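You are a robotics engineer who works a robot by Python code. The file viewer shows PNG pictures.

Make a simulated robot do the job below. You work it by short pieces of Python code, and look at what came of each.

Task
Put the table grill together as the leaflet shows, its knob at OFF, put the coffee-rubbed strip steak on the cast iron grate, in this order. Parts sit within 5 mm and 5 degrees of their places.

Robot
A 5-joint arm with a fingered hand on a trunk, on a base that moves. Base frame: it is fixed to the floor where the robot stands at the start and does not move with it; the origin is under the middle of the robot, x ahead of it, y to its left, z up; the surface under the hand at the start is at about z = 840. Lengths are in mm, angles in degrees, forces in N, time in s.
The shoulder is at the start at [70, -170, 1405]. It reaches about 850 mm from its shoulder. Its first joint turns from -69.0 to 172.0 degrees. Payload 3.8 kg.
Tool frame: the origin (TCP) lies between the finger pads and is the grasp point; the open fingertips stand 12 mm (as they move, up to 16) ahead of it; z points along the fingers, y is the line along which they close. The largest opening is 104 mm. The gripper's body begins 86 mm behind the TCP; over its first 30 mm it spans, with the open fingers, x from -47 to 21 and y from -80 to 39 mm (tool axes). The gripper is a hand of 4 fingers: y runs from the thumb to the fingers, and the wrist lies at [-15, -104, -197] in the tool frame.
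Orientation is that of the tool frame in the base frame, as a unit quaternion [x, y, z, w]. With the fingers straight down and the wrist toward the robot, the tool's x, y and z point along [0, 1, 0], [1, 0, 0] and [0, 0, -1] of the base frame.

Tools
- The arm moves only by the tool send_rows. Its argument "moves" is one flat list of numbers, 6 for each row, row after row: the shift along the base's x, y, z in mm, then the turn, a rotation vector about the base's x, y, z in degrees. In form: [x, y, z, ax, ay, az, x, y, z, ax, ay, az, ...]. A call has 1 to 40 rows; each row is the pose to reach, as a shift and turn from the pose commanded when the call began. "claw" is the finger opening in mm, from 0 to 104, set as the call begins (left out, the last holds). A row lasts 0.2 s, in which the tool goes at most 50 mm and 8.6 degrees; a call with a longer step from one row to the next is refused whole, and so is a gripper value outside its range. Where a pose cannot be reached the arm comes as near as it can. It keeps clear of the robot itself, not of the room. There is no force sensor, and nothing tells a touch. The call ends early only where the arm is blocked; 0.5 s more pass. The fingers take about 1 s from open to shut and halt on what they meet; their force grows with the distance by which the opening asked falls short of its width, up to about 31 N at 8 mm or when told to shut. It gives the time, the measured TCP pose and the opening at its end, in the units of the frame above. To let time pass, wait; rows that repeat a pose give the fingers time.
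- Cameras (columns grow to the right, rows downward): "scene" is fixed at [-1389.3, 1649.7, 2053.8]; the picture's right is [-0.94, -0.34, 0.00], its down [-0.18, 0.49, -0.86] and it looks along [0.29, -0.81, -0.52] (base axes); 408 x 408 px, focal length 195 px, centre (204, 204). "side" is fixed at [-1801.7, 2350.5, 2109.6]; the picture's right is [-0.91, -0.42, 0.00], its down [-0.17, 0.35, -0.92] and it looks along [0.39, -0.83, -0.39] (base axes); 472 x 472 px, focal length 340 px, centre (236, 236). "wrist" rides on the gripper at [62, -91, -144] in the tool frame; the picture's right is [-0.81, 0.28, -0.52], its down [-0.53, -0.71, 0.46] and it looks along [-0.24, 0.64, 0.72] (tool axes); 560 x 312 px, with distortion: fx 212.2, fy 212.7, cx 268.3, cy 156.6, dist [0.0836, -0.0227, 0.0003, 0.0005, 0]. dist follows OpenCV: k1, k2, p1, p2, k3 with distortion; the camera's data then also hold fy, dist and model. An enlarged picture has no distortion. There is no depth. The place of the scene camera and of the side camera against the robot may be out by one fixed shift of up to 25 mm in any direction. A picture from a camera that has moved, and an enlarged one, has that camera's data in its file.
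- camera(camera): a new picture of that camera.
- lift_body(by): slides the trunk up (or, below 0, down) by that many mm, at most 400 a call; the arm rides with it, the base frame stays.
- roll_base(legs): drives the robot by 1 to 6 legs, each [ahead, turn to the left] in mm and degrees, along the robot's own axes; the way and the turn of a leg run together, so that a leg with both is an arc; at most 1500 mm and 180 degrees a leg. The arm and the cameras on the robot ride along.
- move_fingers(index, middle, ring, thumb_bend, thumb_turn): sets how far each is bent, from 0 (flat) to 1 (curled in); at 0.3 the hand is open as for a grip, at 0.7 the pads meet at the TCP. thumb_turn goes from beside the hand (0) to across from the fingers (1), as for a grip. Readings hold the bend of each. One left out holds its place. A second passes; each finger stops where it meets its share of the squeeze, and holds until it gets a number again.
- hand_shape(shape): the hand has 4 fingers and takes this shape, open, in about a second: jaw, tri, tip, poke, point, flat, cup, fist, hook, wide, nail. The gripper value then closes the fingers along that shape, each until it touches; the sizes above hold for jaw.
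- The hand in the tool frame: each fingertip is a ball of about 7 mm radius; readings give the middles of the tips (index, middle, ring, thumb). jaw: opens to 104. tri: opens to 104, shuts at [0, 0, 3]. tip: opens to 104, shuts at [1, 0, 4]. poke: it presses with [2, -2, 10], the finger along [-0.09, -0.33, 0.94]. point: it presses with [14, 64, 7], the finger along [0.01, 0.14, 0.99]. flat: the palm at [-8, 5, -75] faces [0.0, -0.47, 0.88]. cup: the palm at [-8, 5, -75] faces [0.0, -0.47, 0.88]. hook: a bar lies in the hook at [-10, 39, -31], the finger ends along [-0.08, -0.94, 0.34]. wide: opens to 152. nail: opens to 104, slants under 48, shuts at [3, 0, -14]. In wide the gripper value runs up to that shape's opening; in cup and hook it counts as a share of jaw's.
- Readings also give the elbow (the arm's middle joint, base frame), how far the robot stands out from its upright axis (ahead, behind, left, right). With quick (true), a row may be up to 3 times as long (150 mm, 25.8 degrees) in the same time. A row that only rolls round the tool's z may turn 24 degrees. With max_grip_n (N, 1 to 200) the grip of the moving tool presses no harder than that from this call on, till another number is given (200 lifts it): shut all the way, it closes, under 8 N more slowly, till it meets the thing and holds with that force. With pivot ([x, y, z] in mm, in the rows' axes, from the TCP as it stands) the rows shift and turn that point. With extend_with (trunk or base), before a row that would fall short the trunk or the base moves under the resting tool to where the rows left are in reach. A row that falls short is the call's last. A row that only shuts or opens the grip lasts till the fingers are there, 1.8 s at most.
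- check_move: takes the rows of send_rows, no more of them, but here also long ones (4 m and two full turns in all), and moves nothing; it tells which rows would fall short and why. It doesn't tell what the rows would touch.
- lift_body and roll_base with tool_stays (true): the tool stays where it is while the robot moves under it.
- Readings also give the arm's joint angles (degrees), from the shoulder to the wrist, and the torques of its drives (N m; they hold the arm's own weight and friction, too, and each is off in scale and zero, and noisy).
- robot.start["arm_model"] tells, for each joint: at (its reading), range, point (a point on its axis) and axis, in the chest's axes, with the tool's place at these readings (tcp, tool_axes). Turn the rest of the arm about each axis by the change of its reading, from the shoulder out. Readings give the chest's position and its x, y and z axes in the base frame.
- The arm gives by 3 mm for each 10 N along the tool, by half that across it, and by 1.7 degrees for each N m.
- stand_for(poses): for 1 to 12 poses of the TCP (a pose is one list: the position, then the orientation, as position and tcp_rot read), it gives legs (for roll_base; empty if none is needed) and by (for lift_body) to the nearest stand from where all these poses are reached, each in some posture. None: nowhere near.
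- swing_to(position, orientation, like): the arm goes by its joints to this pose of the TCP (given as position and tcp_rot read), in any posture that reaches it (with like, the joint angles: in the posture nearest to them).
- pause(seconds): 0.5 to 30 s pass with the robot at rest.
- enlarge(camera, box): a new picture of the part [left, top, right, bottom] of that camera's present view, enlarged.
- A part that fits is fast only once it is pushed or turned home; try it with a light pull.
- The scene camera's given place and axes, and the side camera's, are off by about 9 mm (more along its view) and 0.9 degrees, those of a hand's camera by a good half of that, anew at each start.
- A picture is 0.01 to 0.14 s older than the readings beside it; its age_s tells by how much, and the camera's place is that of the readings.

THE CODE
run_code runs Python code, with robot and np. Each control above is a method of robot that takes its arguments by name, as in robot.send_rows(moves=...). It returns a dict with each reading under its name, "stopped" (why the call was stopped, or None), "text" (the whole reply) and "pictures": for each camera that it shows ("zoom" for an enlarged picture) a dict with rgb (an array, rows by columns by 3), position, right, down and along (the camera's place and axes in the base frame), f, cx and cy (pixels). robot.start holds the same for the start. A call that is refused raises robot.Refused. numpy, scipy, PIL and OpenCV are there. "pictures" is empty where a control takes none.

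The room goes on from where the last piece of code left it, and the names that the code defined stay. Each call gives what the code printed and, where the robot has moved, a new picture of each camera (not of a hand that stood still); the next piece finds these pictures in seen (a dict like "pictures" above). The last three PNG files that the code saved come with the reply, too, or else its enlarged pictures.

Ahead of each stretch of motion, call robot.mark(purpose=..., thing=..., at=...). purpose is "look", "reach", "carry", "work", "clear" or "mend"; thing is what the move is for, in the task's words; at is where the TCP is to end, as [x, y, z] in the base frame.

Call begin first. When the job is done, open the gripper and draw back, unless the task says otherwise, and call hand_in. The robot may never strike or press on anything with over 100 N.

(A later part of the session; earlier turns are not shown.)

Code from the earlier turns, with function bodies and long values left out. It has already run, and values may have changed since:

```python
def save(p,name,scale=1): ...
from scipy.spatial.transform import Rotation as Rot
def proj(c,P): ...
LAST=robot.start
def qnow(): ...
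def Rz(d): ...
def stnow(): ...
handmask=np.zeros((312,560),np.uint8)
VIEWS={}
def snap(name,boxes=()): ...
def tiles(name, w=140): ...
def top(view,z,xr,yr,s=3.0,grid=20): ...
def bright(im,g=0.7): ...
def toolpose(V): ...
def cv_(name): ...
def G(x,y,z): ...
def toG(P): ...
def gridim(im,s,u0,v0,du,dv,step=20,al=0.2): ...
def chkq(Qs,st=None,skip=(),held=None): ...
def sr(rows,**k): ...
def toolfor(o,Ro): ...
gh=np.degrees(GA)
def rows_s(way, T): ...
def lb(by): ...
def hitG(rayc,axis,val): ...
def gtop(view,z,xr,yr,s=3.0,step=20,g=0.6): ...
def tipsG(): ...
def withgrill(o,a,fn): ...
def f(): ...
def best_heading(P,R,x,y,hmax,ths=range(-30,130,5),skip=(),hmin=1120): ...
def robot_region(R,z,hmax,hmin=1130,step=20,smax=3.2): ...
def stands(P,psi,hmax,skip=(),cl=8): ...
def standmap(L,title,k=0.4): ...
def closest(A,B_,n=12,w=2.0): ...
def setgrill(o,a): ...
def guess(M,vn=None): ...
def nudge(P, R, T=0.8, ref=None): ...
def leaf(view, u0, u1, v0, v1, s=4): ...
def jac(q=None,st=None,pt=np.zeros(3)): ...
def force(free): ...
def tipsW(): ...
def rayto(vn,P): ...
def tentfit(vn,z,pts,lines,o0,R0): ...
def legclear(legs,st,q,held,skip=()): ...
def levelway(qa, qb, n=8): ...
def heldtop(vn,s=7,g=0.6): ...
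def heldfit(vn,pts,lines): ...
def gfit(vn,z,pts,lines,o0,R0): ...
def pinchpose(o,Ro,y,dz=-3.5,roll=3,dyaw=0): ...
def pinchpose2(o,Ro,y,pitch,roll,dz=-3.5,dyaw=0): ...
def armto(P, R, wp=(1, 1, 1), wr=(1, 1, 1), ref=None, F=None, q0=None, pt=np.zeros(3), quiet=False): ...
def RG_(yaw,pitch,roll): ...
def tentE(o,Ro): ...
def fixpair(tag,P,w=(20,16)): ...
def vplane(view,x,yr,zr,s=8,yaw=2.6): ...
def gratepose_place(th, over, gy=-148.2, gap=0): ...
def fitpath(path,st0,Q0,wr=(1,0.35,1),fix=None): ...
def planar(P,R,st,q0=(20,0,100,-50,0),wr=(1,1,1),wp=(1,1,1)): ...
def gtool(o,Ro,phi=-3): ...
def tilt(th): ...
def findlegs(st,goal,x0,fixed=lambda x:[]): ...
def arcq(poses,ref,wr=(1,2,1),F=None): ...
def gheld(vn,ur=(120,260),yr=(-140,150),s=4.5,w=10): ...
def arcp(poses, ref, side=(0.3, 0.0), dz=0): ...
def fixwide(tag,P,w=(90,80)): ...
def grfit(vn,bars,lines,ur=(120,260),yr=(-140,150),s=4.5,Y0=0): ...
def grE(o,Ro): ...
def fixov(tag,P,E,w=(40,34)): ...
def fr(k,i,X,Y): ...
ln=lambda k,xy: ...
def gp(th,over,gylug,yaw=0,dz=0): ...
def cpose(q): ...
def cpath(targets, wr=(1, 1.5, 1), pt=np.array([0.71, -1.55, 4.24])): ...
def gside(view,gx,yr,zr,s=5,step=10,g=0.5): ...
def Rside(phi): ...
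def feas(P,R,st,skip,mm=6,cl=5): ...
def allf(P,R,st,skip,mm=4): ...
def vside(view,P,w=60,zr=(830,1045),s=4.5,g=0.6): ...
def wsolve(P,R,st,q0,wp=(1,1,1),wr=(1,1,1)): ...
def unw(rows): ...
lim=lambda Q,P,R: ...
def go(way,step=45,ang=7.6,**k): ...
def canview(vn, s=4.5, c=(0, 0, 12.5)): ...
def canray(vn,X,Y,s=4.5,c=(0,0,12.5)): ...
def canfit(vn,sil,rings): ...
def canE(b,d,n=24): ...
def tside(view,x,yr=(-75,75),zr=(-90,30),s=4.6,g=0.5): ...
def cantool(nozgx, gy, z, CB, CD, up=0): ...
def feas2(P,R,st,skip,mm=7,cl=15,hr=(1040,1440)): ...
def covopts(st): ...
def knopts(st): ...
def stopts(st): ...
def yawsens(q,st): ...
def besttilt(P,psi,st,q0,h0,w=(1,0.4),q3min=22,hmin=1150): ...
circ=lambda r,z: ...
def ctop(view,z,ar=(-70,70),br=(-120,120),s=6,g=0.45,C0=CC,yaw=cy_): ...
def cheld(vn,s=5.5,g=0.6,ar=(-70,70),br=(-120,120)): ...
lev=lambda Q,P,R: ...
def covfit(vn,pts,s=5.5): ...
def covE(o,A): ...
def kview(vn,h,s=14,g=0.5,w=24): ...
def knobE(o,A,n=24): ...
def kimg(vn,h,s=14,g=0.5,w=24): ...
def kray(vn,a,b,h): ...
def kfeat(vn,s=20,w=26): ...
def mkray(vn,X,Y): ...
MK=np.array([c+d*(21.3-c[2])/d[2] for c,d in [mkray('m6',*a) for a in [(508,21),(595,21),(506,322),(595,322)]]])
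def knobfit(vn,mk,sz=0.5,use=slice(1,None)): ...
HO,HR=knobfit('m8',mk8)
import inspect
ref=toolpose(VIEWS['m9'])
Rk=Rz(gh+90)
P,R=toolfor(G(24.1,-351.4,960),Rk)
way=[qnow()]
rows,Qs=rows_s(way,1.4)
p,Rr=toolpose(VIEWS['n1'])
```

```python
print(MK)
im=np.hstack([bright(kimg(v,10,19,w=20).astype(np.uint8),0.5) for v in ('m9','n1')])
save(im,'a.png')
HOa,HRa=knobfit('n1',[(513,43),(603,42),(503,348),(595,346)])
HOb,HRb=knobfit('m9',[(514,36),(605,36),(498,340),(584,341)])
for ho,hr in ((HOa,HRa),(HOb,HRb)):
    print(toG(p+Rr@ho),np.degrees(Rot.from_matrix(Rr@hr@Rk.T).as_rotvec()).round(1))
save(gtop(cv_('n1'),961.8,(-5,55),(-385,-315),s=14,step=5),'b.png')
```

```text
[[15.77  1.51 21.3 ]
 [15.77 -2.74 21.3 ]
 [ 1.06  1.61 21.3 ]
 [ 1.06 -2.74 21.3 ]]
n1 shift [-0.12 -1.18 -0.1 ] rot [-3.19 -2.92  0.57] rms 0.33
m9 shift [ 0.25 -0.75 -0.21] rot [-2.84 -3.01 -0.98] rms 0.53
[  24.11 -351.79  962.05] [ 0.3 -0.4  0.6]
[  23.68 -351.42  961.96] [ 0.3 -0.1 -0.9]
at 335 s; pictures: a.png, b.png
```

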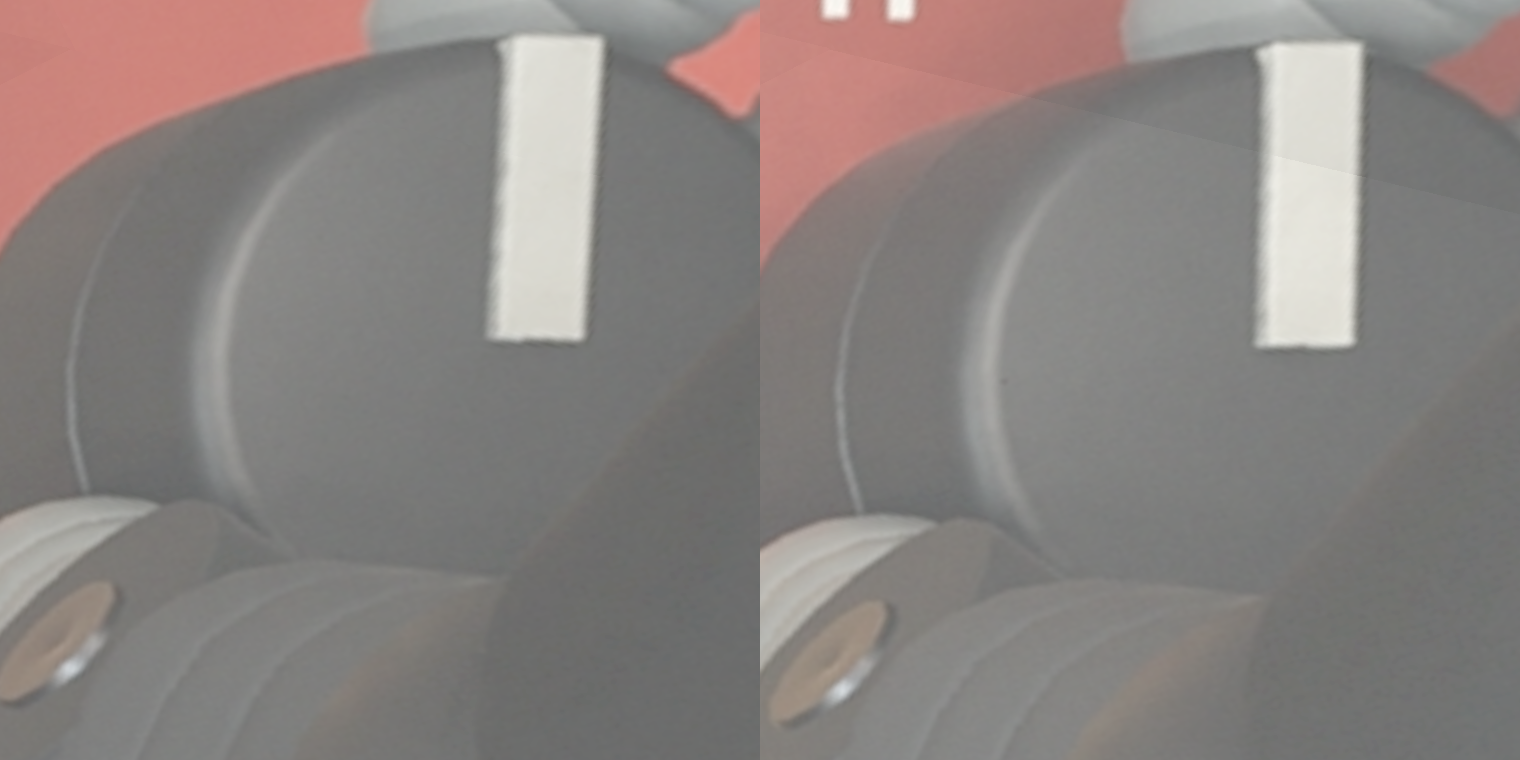

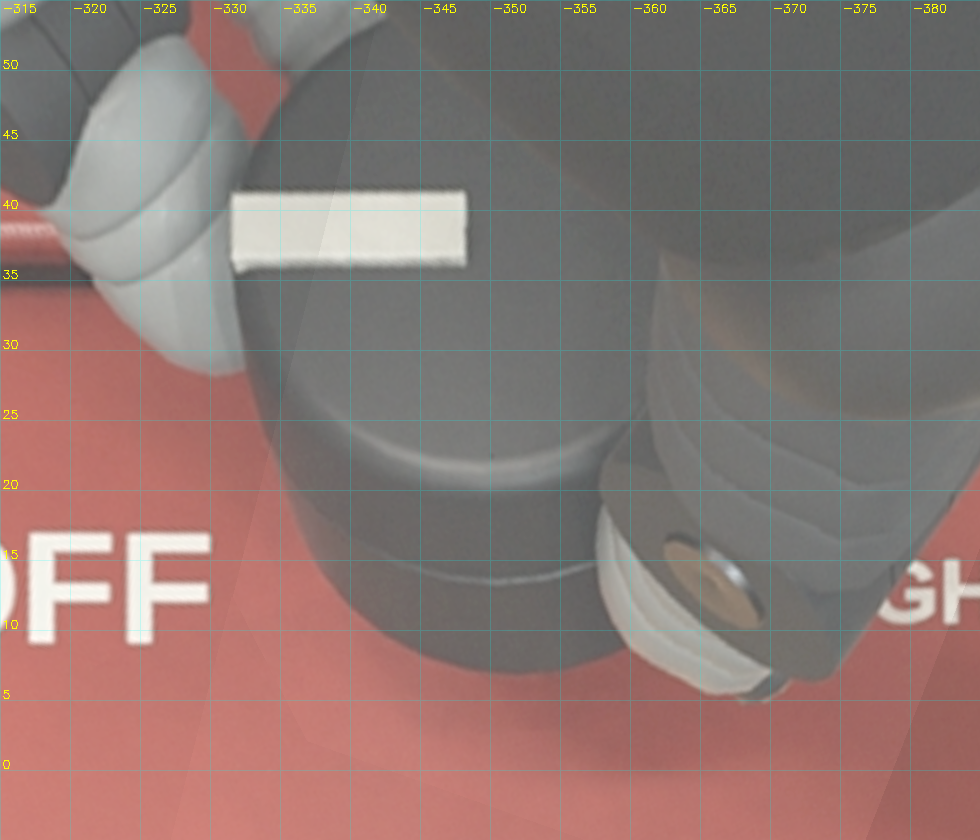

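```python
HO,HR=HOa,HRa;ref=toolpose(VIEWS['n1']);Rk=Rz(gh+90-0.35)
P,R=toolfor(G(24.1,-350.8,941),Rk)
for wr in ((1,1,0.05),(1,1,1)):
    for z in (962,953,947,941,938):
        q=armto(G(24.1,-350.8,z),R,wp=(5,5,3),wr=wr,ref=ref,pt=HO)
print(LAST['joint torques'] if 'joint torques' in LAST else LAST.keys())
```

```text
q [  3.9  22.5  96.3 -76.2  45.7] err [ 0. -0.  0.  0.  0.  0.]
q [  3.6  22.2  94.8 -74.2  45. ] err [ 0.  -0.   0.   0.   0.   0.9]
q [  3.5  21.9  93.7 -72.8  44.5] err [ 0.  -0.   0.   0.   0.   1.4]
q [  3.4  21.7  92.7 -71.4  44. ] err [ 0.  -0.   0.   0.   0.   1.9]
q [  3.4  21.6  92.1 -70.8  43.7] err [ 0.  -0.   0.   0.   0.   2.2]
q [  3.9  22.5  96.3 -76.2  45.7] err [ 0. -0.  0.  0.  0.  0.]
q [  3.8  22.1  94.7 -74.5  45.7] err [ 0.  -0.   0.   0.   0.3  0.1]
q [  3.7  21.9  93.6 -73.3  45.6] err [ 0.  -0.   0.   0.   0.5  0.2]
q [  3.7  21.7  92.5 -72.2  45.6] err [ 0.  -0.   0.   0.   0.7  0.3]
q [  3.7  21.6  91.9 -71.6  45.5] err [ 0.  -0.   0.   0.   0.8  0.3]
[8.9, 4.75, 1.58, 5.54, -0.16, 0.18, 0.03]
at 335 s; pictures: none, as the robot has not moved
```

```python
way=[qnow()]+[armto(G(24.1,-350.8,z),R,wp=(5,5,3),wr=(1,1,0.6),ref=ref,pt=HO,quiet=True) for z in (957,953,947,941)]
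rows,Qs=rows_s(way,1.6)
robot.mark(purpose='work',thing='knob',at=[round(float(v)) for v in P])
r=sr(unw(rows))
snap('n2');tiles('n2')
p,Rr=toolpose(VIEWS['n2']);print(toG(p+Rr@HO),np.degrees(Rot.from_matrix(Rr@HR@Rk.T).as_rotvec()).round(1));print(LAST['fingertips'])
save(gtop(cv_('n2'),940,(-10,70),(-410,-280),s=10,step=5),'a.png')
save(np.hstack([bright(kimg(v,10,19,w=20).astype(np.uint8),0.5) for v in ('n1','n2')]),'b.png')
```

```text
{'stopped': None, 'time_s': 337.3, 'position': [329.4, 148.6, 956.7], 'width': 26.7, 'joint angles': [3.5, 21.9, 0.0, 92.6, 0.0, -71.8, 45.3], 'robot x, y, heading': [-32.6, -321.8, 88.3], 'chest position': [-33.5, -322.2, 1471.8], 'joint torques': [8.03, 5.22, 1.59, 5.45, -0.14, 0.3, 0.01]}
[  25.28 -351.58  941.62] [-0.   0.3  0.6]
[[7.7, 18.6, 3.9], [-8.9, 18.3, 2.9], [-25.1, -5.4, -64.4], [0.0, -21.8, 3.2]]
at 337 s; pictures: scene, wrist, side, a.png, b.png
```

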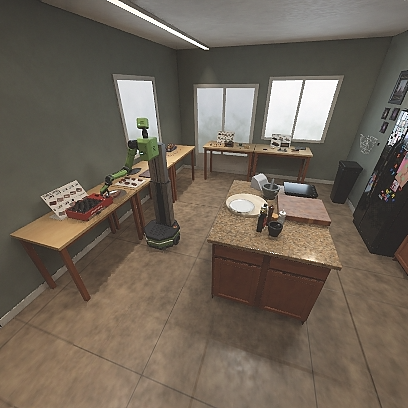

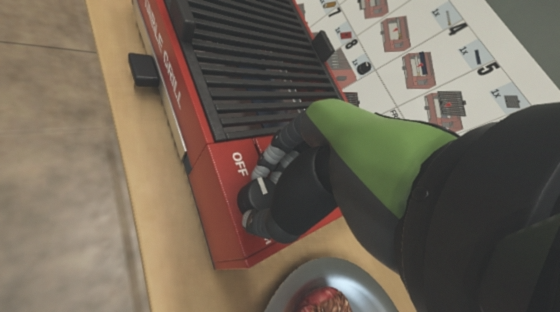

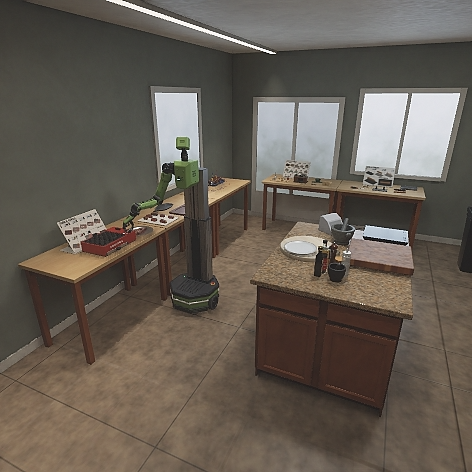

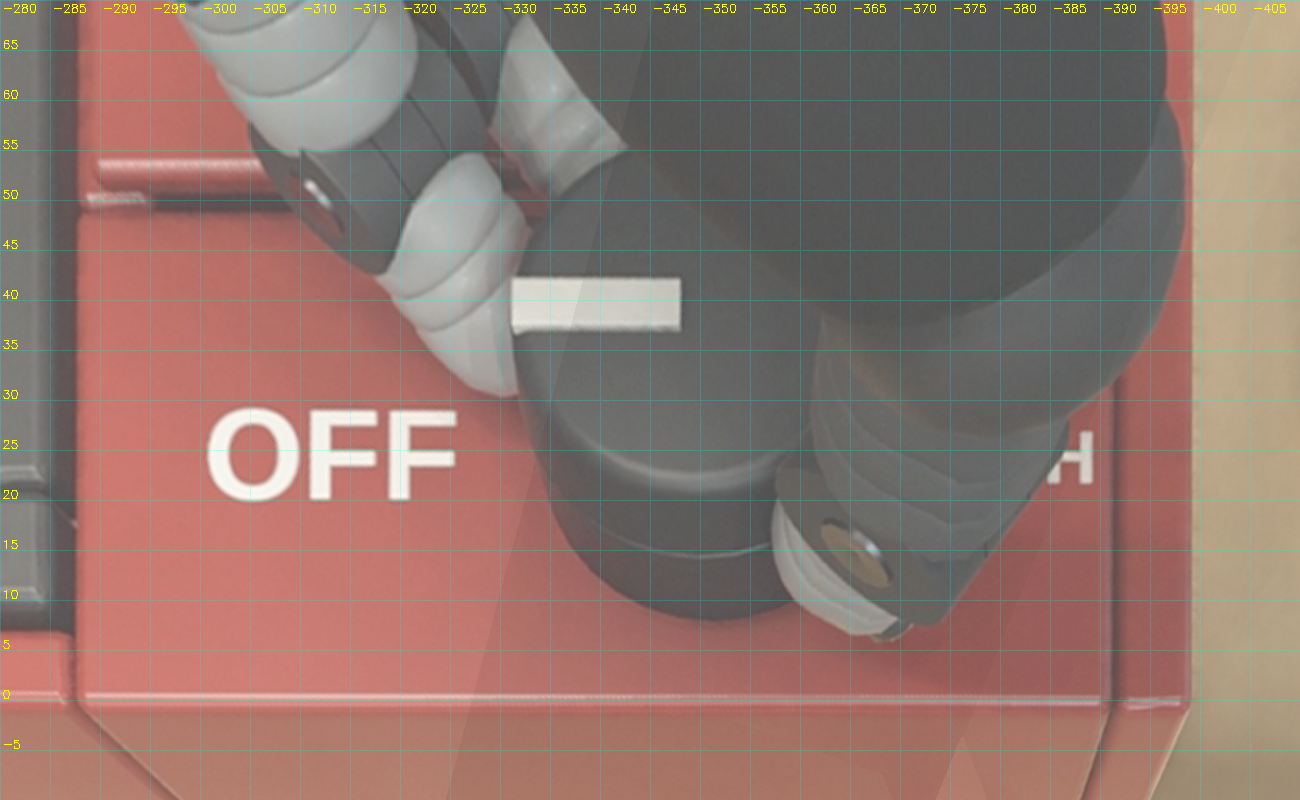

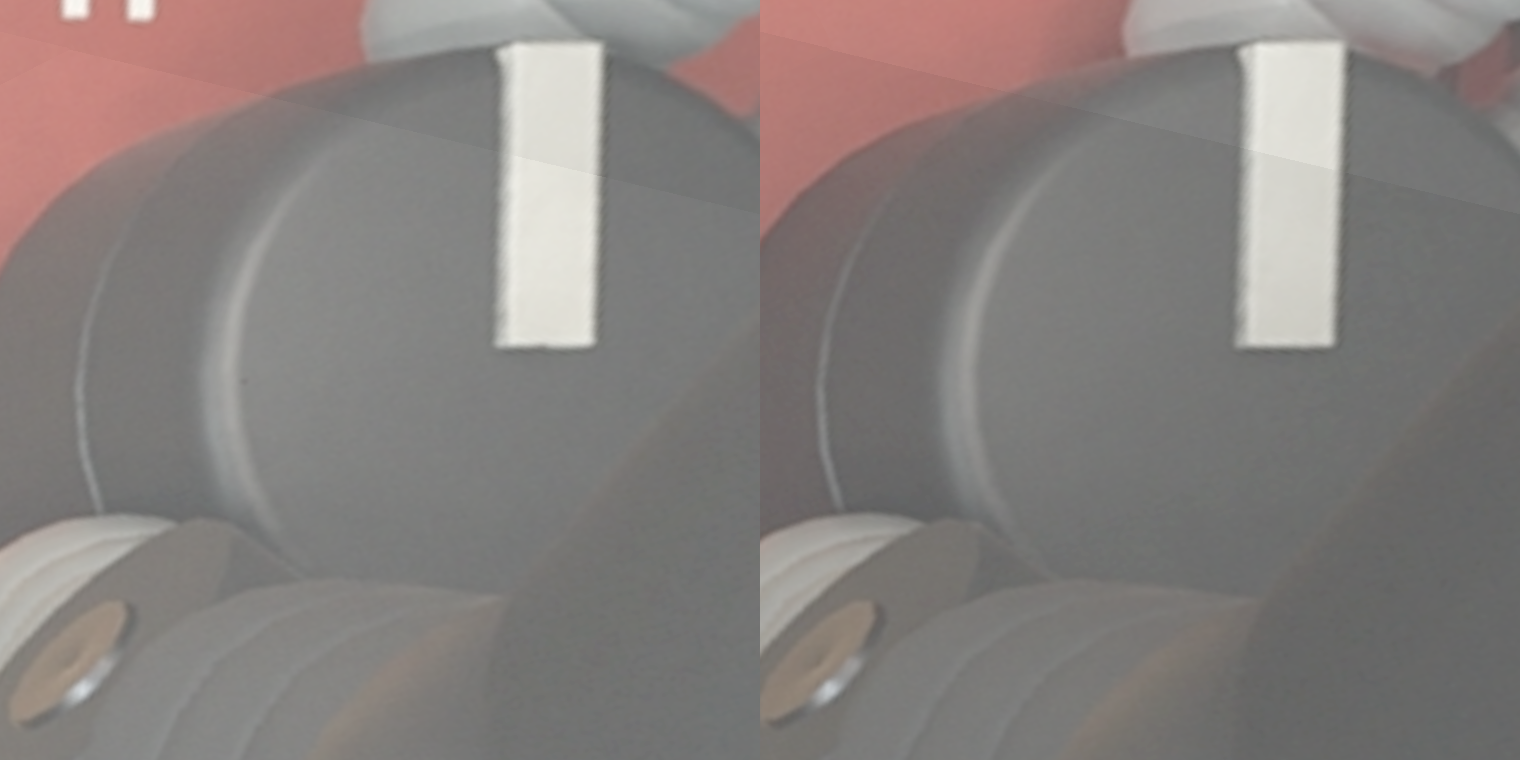

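```python
qa=armto(G(24.1,-350.8,941),R,wp=(5,5,3),wr=(1,1,0.6),ref=(p*0+ref[0],ref[1]),pt=HO,quiet=True) if False else way[-1]
dq=(way[-1]-way[-2])/6.0
q0_=qnow();rows,Qs=rows_s([q0_,q0_+dq*2.5,q0_+dq*5],0.8);print(rows.round(2))
r=sr(unw(rows))
snap('n3');tiles('n3')
p,Rr=toolpose(VIEWS['n3']);print(toG(p+Rr@HO),np.degrees(Rot.from_matrix(Rr@HR@Rk.T).as_rotvec()).round(1));print(LAST['fingertips'])
save(gtop(cv_('n3'),940,(-10,70),(-410,-280),s=10,step=5),'a.png')
save(np.hstack([bright(kimg(v,10,19,w=20).astype(np.uint8),0.5) for v in ('n2','n3')]),'b.png')
```

```text
[[ 0.   -0.01 -0.78 -0.    0.02  0.02]
 [ 0.01 -0.04 -2.5  -0.    0.06  0.07]
 [ 0.01 -0.08 -4.22 -0.    0.11  0.12]
 [ 0.01 -0.1  -5.   -0.    0.13  0.14]]
{'stopped': None, 'time_s': 338.2, 'position': [330.6, 149.1, 956.4], 'width': 27.2, 'joint angles': [3.7, 21.9, 0.0, 92.1, 0.0, -71.2, 45.2], 'robot x, y, heading': [-32.6, -321.8, 88.3], 'chest position': [-34.5, -323.7, 1472.1], 'joint torques': [6.83, 2.28, 1.45, 3.42, -0.13, 0.07, -0.06]}
[  26.12 -351.39  941.48] [0.2 0.3 0.7]
[[8.2, 17.6, 2.8], [-8.9, 18.3, 2.9], [-25.1, -5.4, -64.4], [0.2, -22.3, 2.0]]
at 338 s; pictures: scene, wrist, side, a.png, b.png
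```

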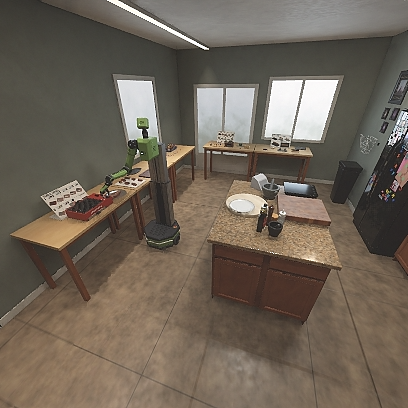

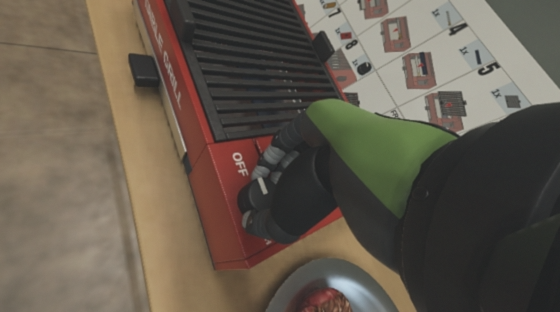

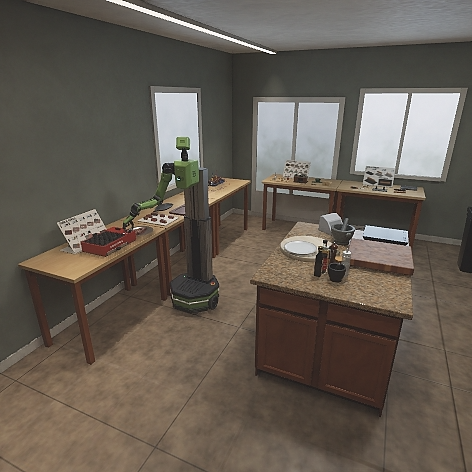

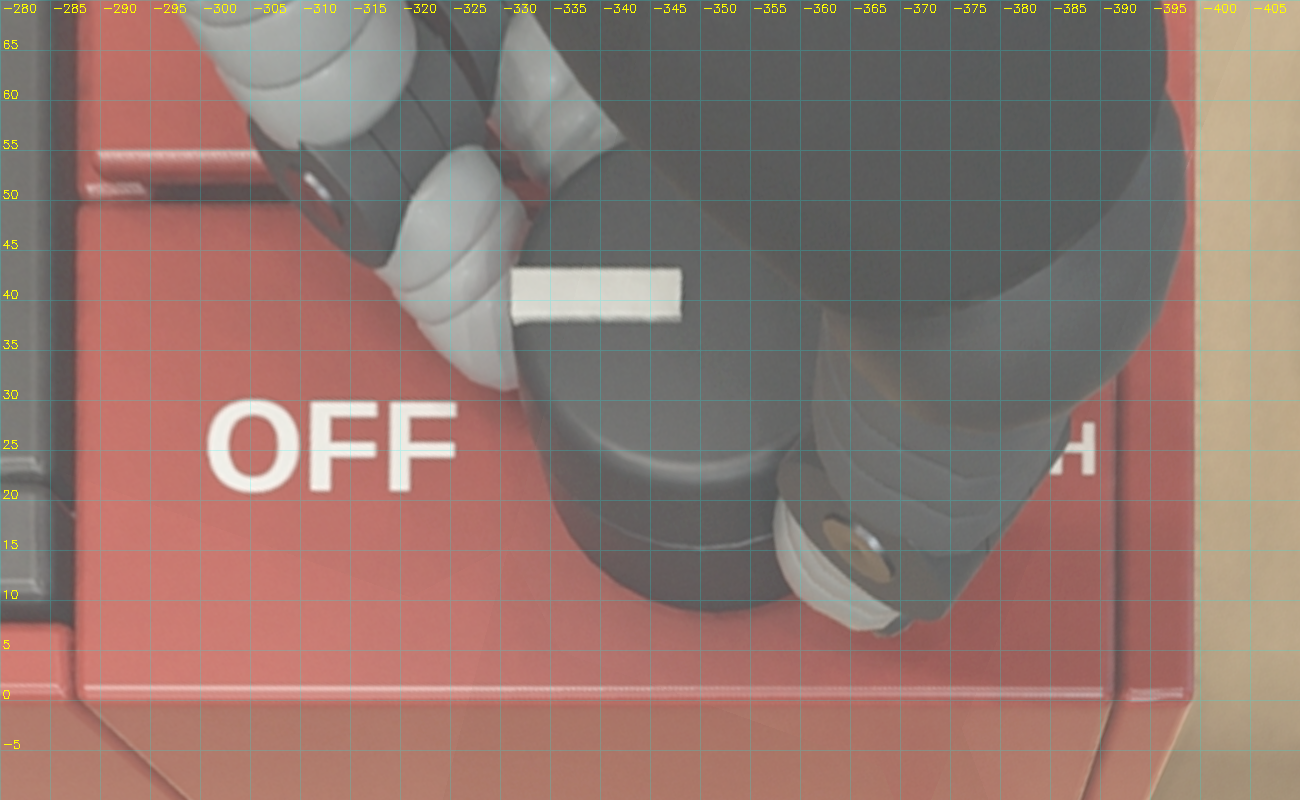

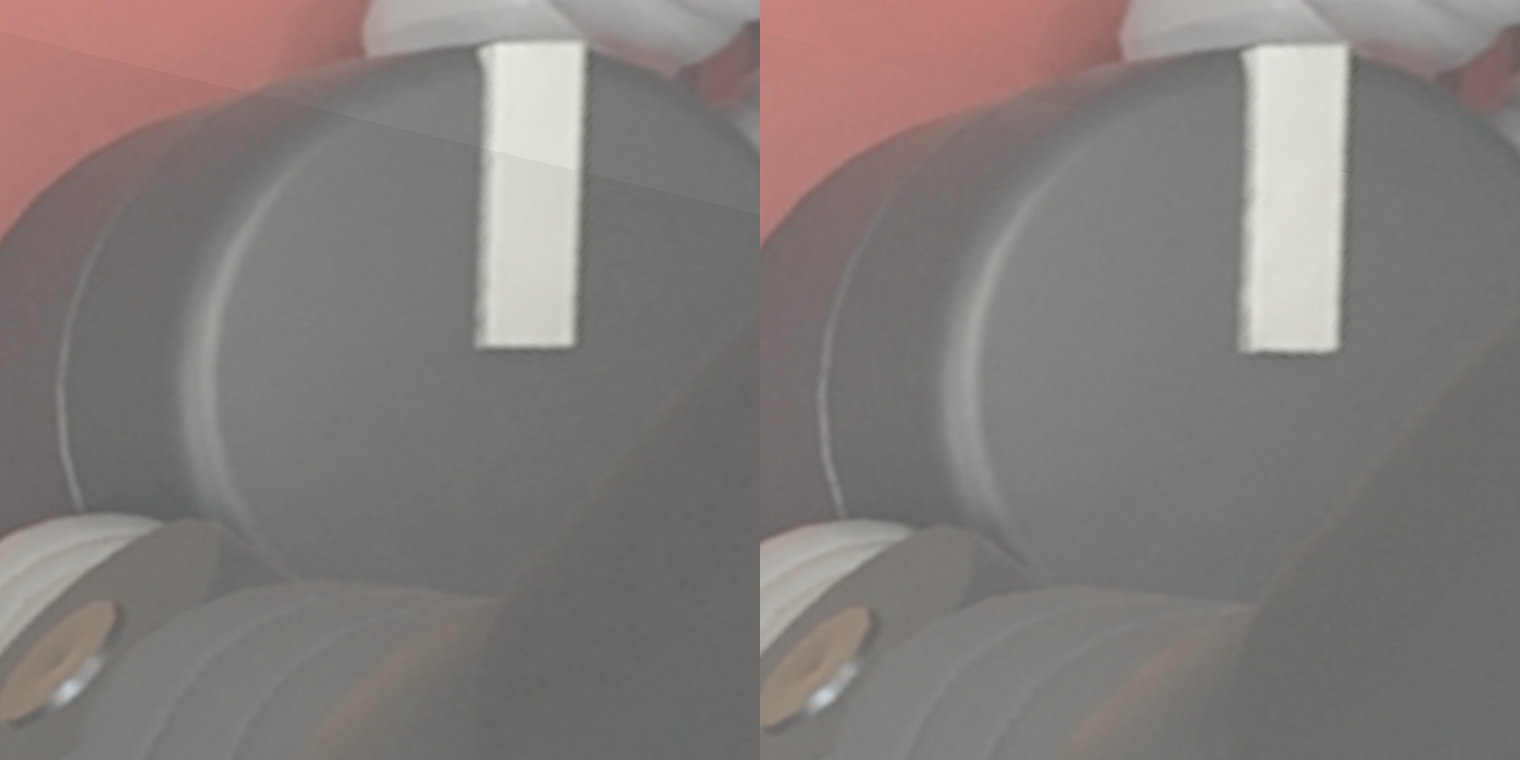

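```python
q0_=qnow();rows,Qs=rows_s([q0_,q0_-dq*4,q0_-dq*8],0.8);print(rows.round(2))
r=sr(unw(rows))
snap('n4');tiles('n4')
p,Rr=toolpose(VIEWS['n4']);print(toG(p+Rr@HO),np.degrees(Rot.from_matrix(Rr@HR@Rk.T).as_rotvec()).round(1));print(LAST['fingertips'])
save(gtop(cv_('n4'),940,(-10,70),(-410,-280),s=10,step=5),'a.png')
save(np.hstack([bright(kimg(v,10,19,w=20).astype(np.uint8),0.5) for v in ('n3','n4')]),'b.png')
```

```text
[[-0.01  0.02  1.25  0.   -0.03 -0.04]
 [-0.03  0.03  4.    0.   -0.1  -0.11]
 [-0.06  0.03  6.75  0.   -0.17 -0.19]
 [-0.08  0.02  8.    0.   -0.2  -0.23]]
{'stopped': None, 'time_s': 339.1, 'position': [330.2, 148.8, 957.0], 'width': 26.9, 'joint angles': [3.4, 22.0, 0.0, 92.9, 0.0, -72.1, 45.3], 'robot x, y, heading': [-32.6, -321.7, 88.3], 'chest position': [-34.5, -320.0, 1471.4], 'joint torques': [9.69, 6.72, 1.3, 6.88, -0.14, 0.23, 0.0]}
[  26.04 -351.68  942.12] [-0.2  0.4  0.6]
[[7.6, 18.0, 2.9], [-8.9, 18.3, 2.9], [-25.1, -5.4, -64.4], [0.2, -22.3, 2.0]]
at 339 s; pictures: scene, wrist, side, a.png, b.png
```

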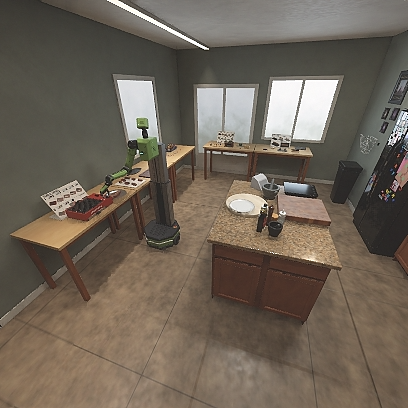

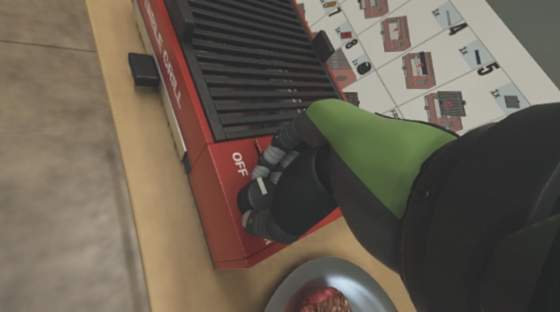

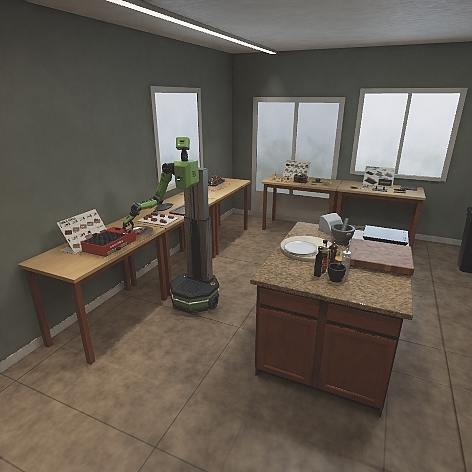

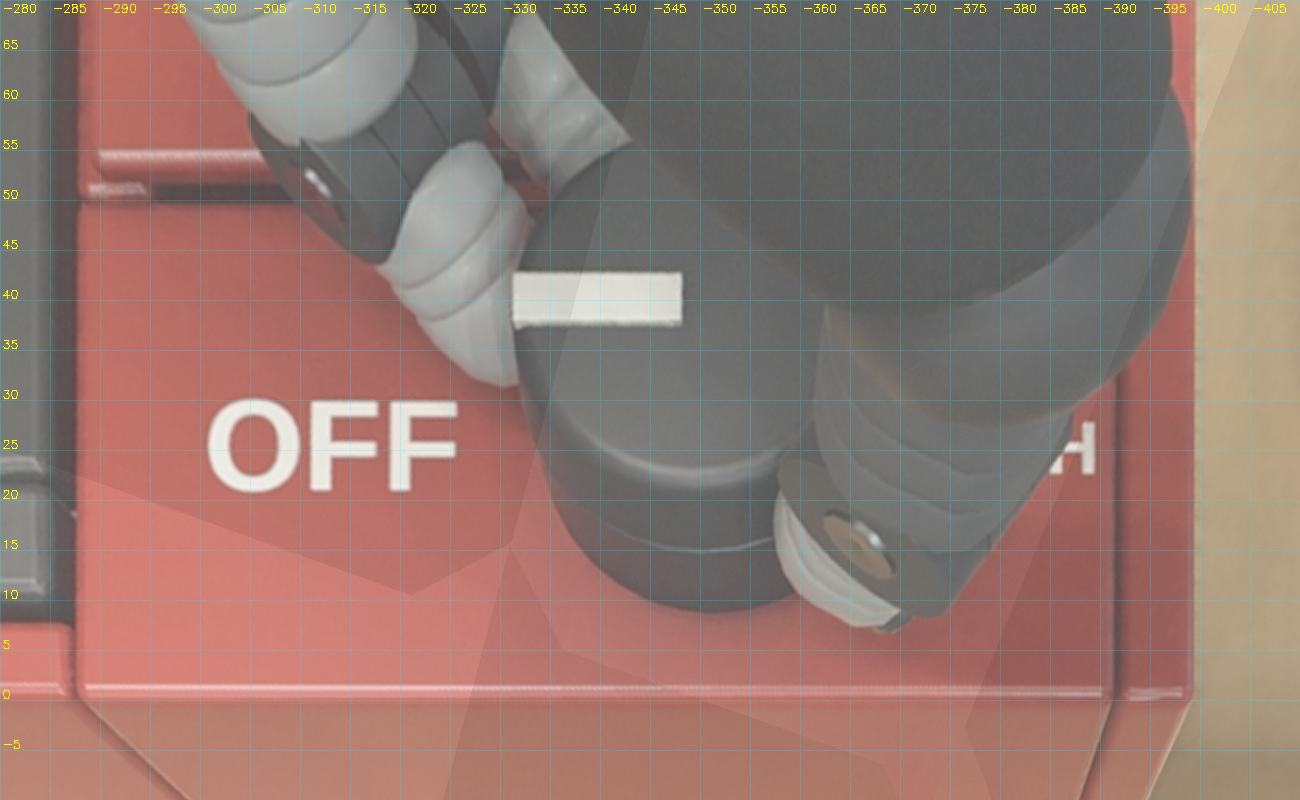

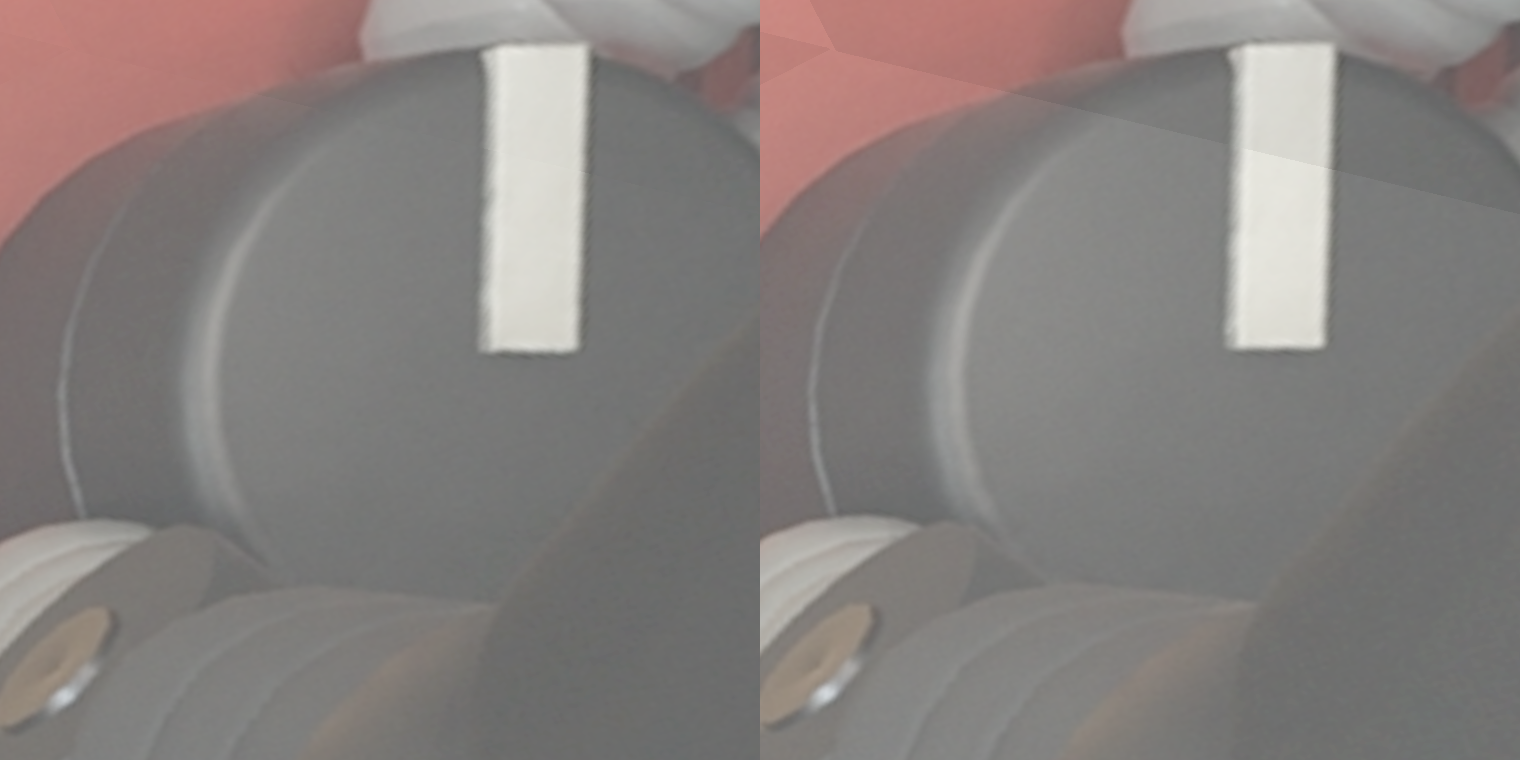

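```python
print([ (k,VIEWS[k]['position'].round(0).tolist() if hasattr(VIEWS[k]['position'],'round') else VIEWS[k]['position']) for k in VIEWS if k[0] in 'klm'])
ims=[top(cv_(v),875,(270,560),(-220,80),s=2.0,grid=20) for v in ('m7','l5','m4')]
save(np.hstack(ims),'a.png')
```

```text
[('k1', [262.0, 414.0, 1219.0]), ('k3', [572.0, -150.0, 1080.0]), ('k4', [644.0, -145.0, 1089.0]), ('k5', [643.0, -146.0, 994.0]), ('k6', [646.0, -147.0, 995.0]), ('k7', [648.0, -145.0, 1151.0]), ('k8', [405.0, 67.0, 1161.0]), ('k9', [387.0, 68.0, 1103.0]), ('l0', [388.0, 67.0, 1075.0]), ('l1', [389.0, 66.0, 1076.0]), ('l4', [388.0, 68.0, 1132.0]), ('l5', [518.0, -161.0, 1129.0]), ('l6', [686.0, 43.0, 1173.0]), ('l7', [686.0, 42.0, 1008.0]), ('l8', [687.0, 41.0, 1004.0]), ('l9', [687.0, 41.0, 1142.0]), ('m0', [403.0, 66.0, 1167.0]), ('m1', [400.0, 64.0, 1104.0]), ('m2', [400.0, 63.0, 1097.0]), ('m3', [400.0, 64.0, 1178.0]), ('m4', [605.0, -307.0, 1060.0]), ('m5', [609.0, -311.0, 999.0]), ('m6', [608.0, -312.0, 999.0]), ('m7', [610.0, -312.0, 1114.0]), ('m8', [219.0, 127.0, 1145.0]), ('m9', [220.0, 126.0, 1188.0])]
at 339 s; pictures: a.png
```

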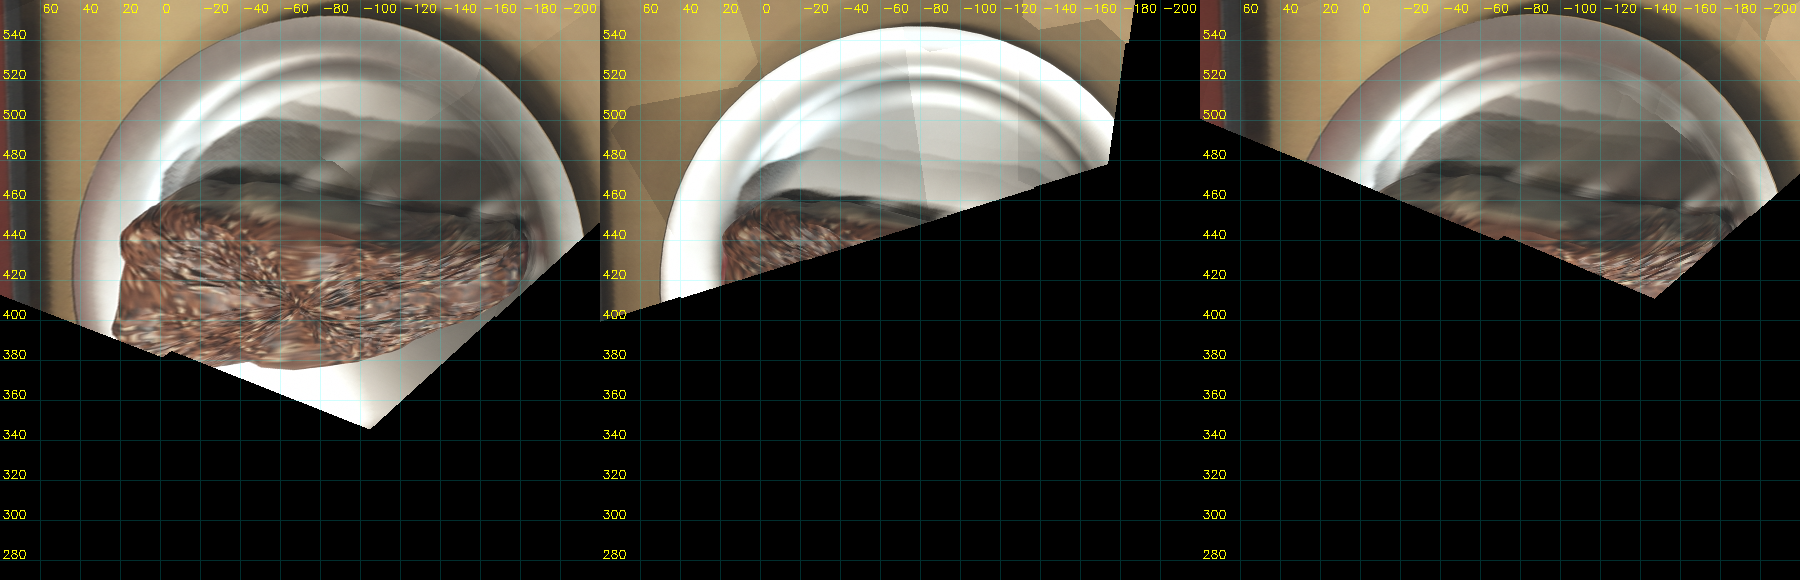

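```python
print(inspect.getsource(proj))
def vis(v,P):
    c=cv_(v);M=np.stack([np.array(c['right']),np.array(c['down']),np.array(c['along'])],1);x=(np.array(P,float)-np.array(c['position']))@M
    if x[2]<=0: return None
    u=268.3+212.2*x[0]/x[2];w=156.6+212.7*x[1]/x[2]
    if 0<u<560 and 0<w<312 and not handmask[int(w),int(u)]: return (int(u),int(w))
for v in VIEWS:
    try:
        a=[vis(v,P) for P in ([415,-68,875],[370,0,875],[400,-160,875],[460,-30,875])];b=vis(v,[450,-420,860])
    except Exception as e:
        continue
    if sum(x is not None for x in a)>=2 or b: print(v,np.round(VIEWS[v]['position']),a,b,len(VIEWS[v].get('tiles',[])))
z=robot.enlarge(camera='side',box=[125,190,205,250])['pictures']['zoom'];save(z['rgb'],'a.png')
```

```text
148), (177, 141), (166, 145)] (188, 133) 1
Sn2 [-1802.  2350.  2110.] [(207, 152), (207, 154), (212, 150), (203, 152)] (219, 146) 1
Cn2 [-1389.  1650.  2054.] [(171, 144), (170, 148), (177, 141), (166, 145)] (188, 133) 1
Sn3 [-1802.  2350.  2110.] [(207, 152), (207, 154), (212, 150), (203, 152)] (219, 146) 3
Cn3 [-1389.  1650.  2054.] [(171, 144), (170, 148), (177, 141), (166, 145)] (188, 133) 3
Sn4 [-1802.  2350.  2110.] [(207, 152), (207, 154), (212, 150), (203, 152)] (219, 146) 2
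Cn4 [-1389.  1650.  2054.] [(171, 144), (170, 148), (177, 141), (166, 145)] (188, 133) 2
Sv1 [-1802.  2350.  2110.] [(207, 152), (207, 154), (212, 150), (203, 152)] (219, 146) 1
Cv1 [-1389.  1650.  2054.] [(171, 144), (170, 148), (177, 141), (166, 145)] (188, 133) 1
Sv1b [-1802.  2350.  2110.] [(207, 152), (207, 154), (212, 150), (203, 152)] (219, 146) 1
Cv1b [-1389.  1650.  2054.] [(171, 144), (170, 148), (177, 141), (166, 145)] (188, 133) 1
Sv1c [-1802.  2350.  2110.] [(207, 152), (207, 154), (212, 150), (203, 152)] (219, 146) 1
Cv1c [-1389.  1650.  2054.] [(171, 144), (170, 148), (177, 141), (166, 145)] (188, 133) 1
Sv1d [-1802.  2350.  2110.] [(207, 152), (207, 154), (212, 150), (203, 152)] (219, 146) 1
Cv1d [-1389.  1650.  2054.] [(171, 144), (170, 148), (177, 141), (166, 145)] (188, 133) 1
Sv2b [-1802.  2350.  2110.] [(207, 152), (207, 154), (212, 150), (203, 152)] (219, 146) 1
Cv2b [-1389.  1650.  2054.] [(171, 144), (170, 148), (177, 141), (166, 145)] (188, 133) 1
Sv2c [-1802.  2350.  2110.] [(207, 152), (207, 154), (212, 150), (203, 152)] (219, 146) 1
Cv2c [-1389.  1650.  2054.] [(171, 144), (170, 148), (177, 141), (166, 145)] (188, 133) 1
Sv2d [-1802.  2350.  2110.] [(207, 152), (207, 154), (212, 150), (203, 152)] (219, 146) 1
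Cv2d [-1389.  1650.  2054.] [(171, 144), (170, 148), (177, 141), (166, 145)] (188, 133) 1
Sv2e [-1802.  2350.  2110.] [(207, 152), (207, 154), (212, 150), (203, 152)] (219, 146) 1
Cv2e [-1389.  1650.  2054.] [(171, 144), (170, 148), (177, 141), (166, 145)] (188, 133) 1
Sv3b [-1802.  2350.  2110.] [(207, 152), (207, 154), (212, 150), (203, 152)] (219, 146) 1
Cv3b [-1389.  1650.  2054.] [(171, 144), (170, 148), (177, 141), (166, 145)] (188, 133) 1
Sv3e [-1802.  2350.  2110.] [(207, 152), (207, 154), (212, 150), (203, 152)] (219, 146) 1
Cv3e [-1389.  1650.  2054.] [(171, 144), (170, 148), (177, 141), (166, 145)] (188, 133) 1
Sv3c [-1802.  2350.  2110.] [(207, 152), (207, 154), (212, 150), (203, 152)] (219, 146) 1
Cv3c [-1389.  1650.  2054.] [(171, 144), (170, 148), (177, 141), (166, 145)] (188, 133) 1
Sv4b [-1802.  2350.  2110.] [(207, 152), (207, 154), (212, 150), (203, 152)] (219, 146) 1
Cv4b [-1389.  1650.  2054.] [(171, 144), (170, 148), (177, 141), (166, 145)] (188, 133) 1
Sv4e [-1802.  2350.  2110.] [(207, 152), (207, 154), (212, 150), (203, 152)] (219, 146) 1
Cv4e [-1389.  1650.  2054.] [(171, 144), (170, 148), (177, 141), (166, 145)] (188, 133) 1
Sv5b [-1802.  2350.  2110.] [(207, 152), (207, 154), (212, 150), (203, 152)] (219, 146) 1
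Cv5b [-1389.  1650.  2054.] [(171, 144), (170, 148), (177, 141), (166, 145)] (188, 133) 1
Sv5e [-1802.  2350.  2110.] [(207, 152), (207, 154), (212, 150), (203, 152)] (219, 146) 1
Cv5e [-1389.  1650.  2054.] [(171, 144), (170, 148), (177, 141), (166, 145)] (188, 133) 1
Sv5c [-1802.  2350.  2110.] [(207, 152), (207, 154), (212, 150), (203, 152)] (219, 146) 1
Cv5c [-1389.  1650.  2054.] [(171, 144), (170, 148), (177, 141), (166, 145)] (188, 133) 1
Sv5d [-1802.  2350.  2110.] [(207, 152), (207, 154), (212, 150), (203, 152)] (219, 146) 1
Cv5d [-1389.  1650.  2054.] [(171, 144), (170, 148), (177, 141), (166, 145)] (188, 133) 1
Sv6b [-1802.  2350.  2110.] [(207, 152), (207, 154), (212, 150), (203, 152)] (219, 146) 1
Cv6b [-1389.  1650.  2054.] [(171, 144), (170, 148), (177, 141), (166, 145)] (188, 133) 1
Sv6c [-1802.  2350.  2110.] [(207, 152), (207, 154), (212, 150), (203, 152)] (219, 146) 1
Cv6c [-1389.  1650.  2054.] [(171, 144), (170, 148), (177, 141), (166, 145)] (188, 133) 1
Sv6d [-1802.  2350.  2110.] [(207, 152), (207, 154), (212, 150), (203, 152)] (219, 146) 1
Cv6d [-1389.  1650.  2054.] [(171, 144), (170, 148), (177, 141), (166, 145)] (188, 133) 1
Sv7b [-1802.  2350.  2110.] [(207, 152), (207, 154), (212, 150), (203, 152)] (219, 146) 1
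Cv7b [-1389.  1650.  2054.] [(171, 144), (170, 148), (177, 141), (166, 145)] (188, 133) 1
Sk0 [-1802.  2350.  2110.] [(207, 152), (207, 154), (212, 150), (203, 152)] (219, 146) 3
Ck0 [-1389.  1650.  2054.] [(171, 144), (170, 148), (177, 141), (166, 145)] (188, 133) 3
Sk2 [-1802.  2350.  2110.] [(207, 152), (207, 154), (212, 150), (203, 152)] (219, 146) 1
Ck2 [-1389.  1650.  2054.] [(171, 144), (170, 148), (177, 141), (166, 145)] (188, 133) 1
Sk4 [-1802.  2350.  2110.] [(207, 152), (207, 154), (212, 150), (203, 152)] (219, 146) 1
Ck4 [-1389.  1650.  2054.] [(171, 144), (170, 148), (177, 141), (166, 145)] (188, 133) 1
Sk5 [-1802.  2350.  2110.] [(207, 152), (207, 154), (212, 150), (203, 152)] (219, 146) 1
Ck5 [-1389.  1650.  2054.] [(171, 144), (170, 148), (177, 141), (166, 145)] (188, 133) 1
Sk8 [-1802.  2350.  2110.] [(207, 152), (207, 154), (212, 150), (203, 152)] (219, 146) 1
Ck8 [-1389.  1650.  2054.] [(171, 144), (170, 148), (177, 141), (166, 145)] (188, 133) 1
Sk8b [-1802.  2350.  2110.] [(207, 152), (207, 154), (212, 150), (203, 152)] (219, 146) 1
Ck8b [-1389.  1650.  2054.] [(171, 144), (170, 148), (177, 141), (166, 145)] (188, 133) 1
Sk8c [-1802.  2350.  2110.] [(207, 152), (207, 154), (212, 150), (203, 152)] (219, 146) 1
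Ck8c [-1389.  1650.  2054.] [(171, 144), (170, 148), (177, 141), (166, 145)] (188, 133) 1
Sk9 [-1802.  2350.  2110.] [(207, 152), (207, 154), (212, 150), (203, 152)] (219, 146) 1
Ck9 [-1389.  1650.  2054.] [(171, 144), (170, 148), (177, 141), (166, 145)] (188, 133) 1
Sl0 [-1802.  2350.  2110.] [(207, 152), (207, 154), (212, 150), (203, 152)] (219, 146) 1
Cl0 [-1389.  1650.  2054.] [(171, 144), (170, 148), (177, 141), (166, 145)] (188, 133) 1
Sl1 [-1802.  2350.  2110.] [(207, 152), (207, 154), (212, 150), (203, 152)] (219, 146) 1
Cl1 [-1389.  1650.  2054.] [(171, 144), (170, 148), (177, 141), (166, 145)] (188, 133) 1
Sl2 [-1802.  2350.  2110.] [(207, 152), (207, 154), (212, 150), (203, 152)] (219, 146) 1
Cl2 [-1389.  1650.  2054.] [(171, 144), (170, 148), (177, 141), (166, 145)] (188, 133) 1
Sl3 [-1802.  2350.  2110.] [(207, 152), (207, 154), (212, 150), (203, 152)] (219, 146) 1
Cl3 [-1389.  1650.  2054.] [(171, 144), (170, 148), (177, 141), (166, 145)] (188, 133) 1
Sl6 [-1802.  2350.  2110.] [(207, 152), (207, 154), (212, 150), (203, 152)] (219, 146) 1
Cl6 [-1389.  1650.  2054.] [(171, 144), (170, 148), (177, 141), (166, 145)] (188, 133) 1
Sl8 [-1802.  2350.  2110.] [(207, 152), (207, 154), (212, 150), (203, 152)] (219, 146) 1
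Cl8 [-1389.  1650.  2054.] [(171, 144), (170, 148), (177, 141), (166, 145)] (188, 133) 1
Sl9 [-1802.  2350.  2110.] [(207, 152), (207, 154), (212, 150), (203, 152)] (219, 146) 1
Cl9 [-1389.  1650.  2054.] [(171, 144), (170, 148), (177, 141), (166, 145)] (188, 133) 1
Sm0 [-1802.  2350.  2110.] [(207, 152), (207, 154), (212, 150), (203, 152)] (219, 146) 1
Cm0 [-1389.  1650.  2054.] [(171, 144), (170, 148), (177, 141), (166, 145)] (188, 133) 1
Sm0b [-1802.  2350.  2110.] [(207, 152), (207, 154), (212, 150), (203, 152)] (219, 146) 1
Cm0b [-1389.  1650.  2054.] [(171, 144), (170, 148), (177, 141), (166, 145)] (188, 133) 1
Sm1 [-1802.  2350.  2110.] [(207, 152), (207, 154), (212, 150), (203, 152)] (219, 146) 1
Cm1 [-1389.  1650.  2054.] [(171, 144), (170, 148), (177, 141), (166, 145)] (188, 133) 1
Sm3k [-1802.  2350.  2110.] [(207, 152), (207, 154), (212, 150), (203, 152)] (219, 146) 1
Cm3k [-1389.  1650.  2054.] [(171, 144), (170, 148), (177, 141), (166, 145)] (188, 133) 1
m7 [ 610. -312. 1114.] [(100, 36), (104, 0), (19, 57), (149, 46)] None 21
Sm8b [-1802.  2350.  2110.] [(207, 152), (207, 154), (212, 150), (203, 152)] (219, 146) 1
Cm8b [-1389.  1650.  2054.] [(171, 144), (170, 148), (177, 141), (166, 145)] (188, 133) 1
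at 339 s; pictures: a.png
```

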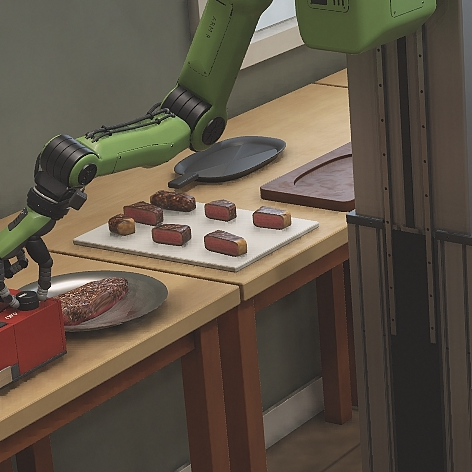

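```python
print([v for v in VIEWS if v[0] not in 'SC'])
ims=[]
for z in (865,875,885):
    ims.append(np.vstack([top(cv_(v),z,(340,500),(-200,60),s=2.3,grid=20) for v in ('m7','n1','m9')]))
save(bright(np.hstack(ims),0.8),'a.png')
z=robot.enlarge(camera='side',box=[128,228,162,252])['pictures']['zoom'];save(z['rgb'],'b.png')
z=robot.enlarge(camera='scene',box=[105,180,135,202])['pictures']['zoom'];save(z['rgb'],'c.png')
```

```text
['w0', 'zw', 'v1', 'v1a', 'v1b', 'v2', 'v3', 'v4', 'v5', 'v6', 't', 'g0', 'g1', 'g2', 'g3', 'g4', 'g5', 'g6', 'g7', 'g8', 'g9', 'ga', 'gb', 'gc', 'ge', 'gf', 'gg', 'gh', 'h1', 'h2', 'h3', 'h4', 'b0', 'b1', 'b2', 'b3', 'b4', 'b5', 'b6', 'b7', 't0', 't1', 't2', 't3', 't4', 't5', 't6', 't7', 't8', 't9', 'u0', 'u1', 'u2', 'u3', 'u4', 'u5', 'u6', 'u7', 'u8', 'u9', 'v7', 'v8', 'v9', 'w1', 'w2', 'w3', 'w4', 'w5', 'w6', 'w7', 'w8', 'w9', 'x1', 'x2', 'x3', 'x4', 'y0', 'y1', 'y2', 'y3', 'y4', 'y5', 'y6', 'y7', 'tmpS0', 'tmpS1', 'tmpS2', 'tmpC0', 'tmpC1', 'tmpC2', 'k1', 'k3', 'k4', 'k5', 'k6', 'k7', 'k8', 'k9', 'l0', 'l1', 'l4', 'l5', 'l6', 'l7', 'l8', 'l9', 'm0', 'm1', 'm2', 'm3', 'm4', 'm5', 'm6', 'm7', 'm8', 'm9', 'n1', 'n2', 'n3', 'n4']
at 339 s; pictures: a.png, b.png, c.png
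```

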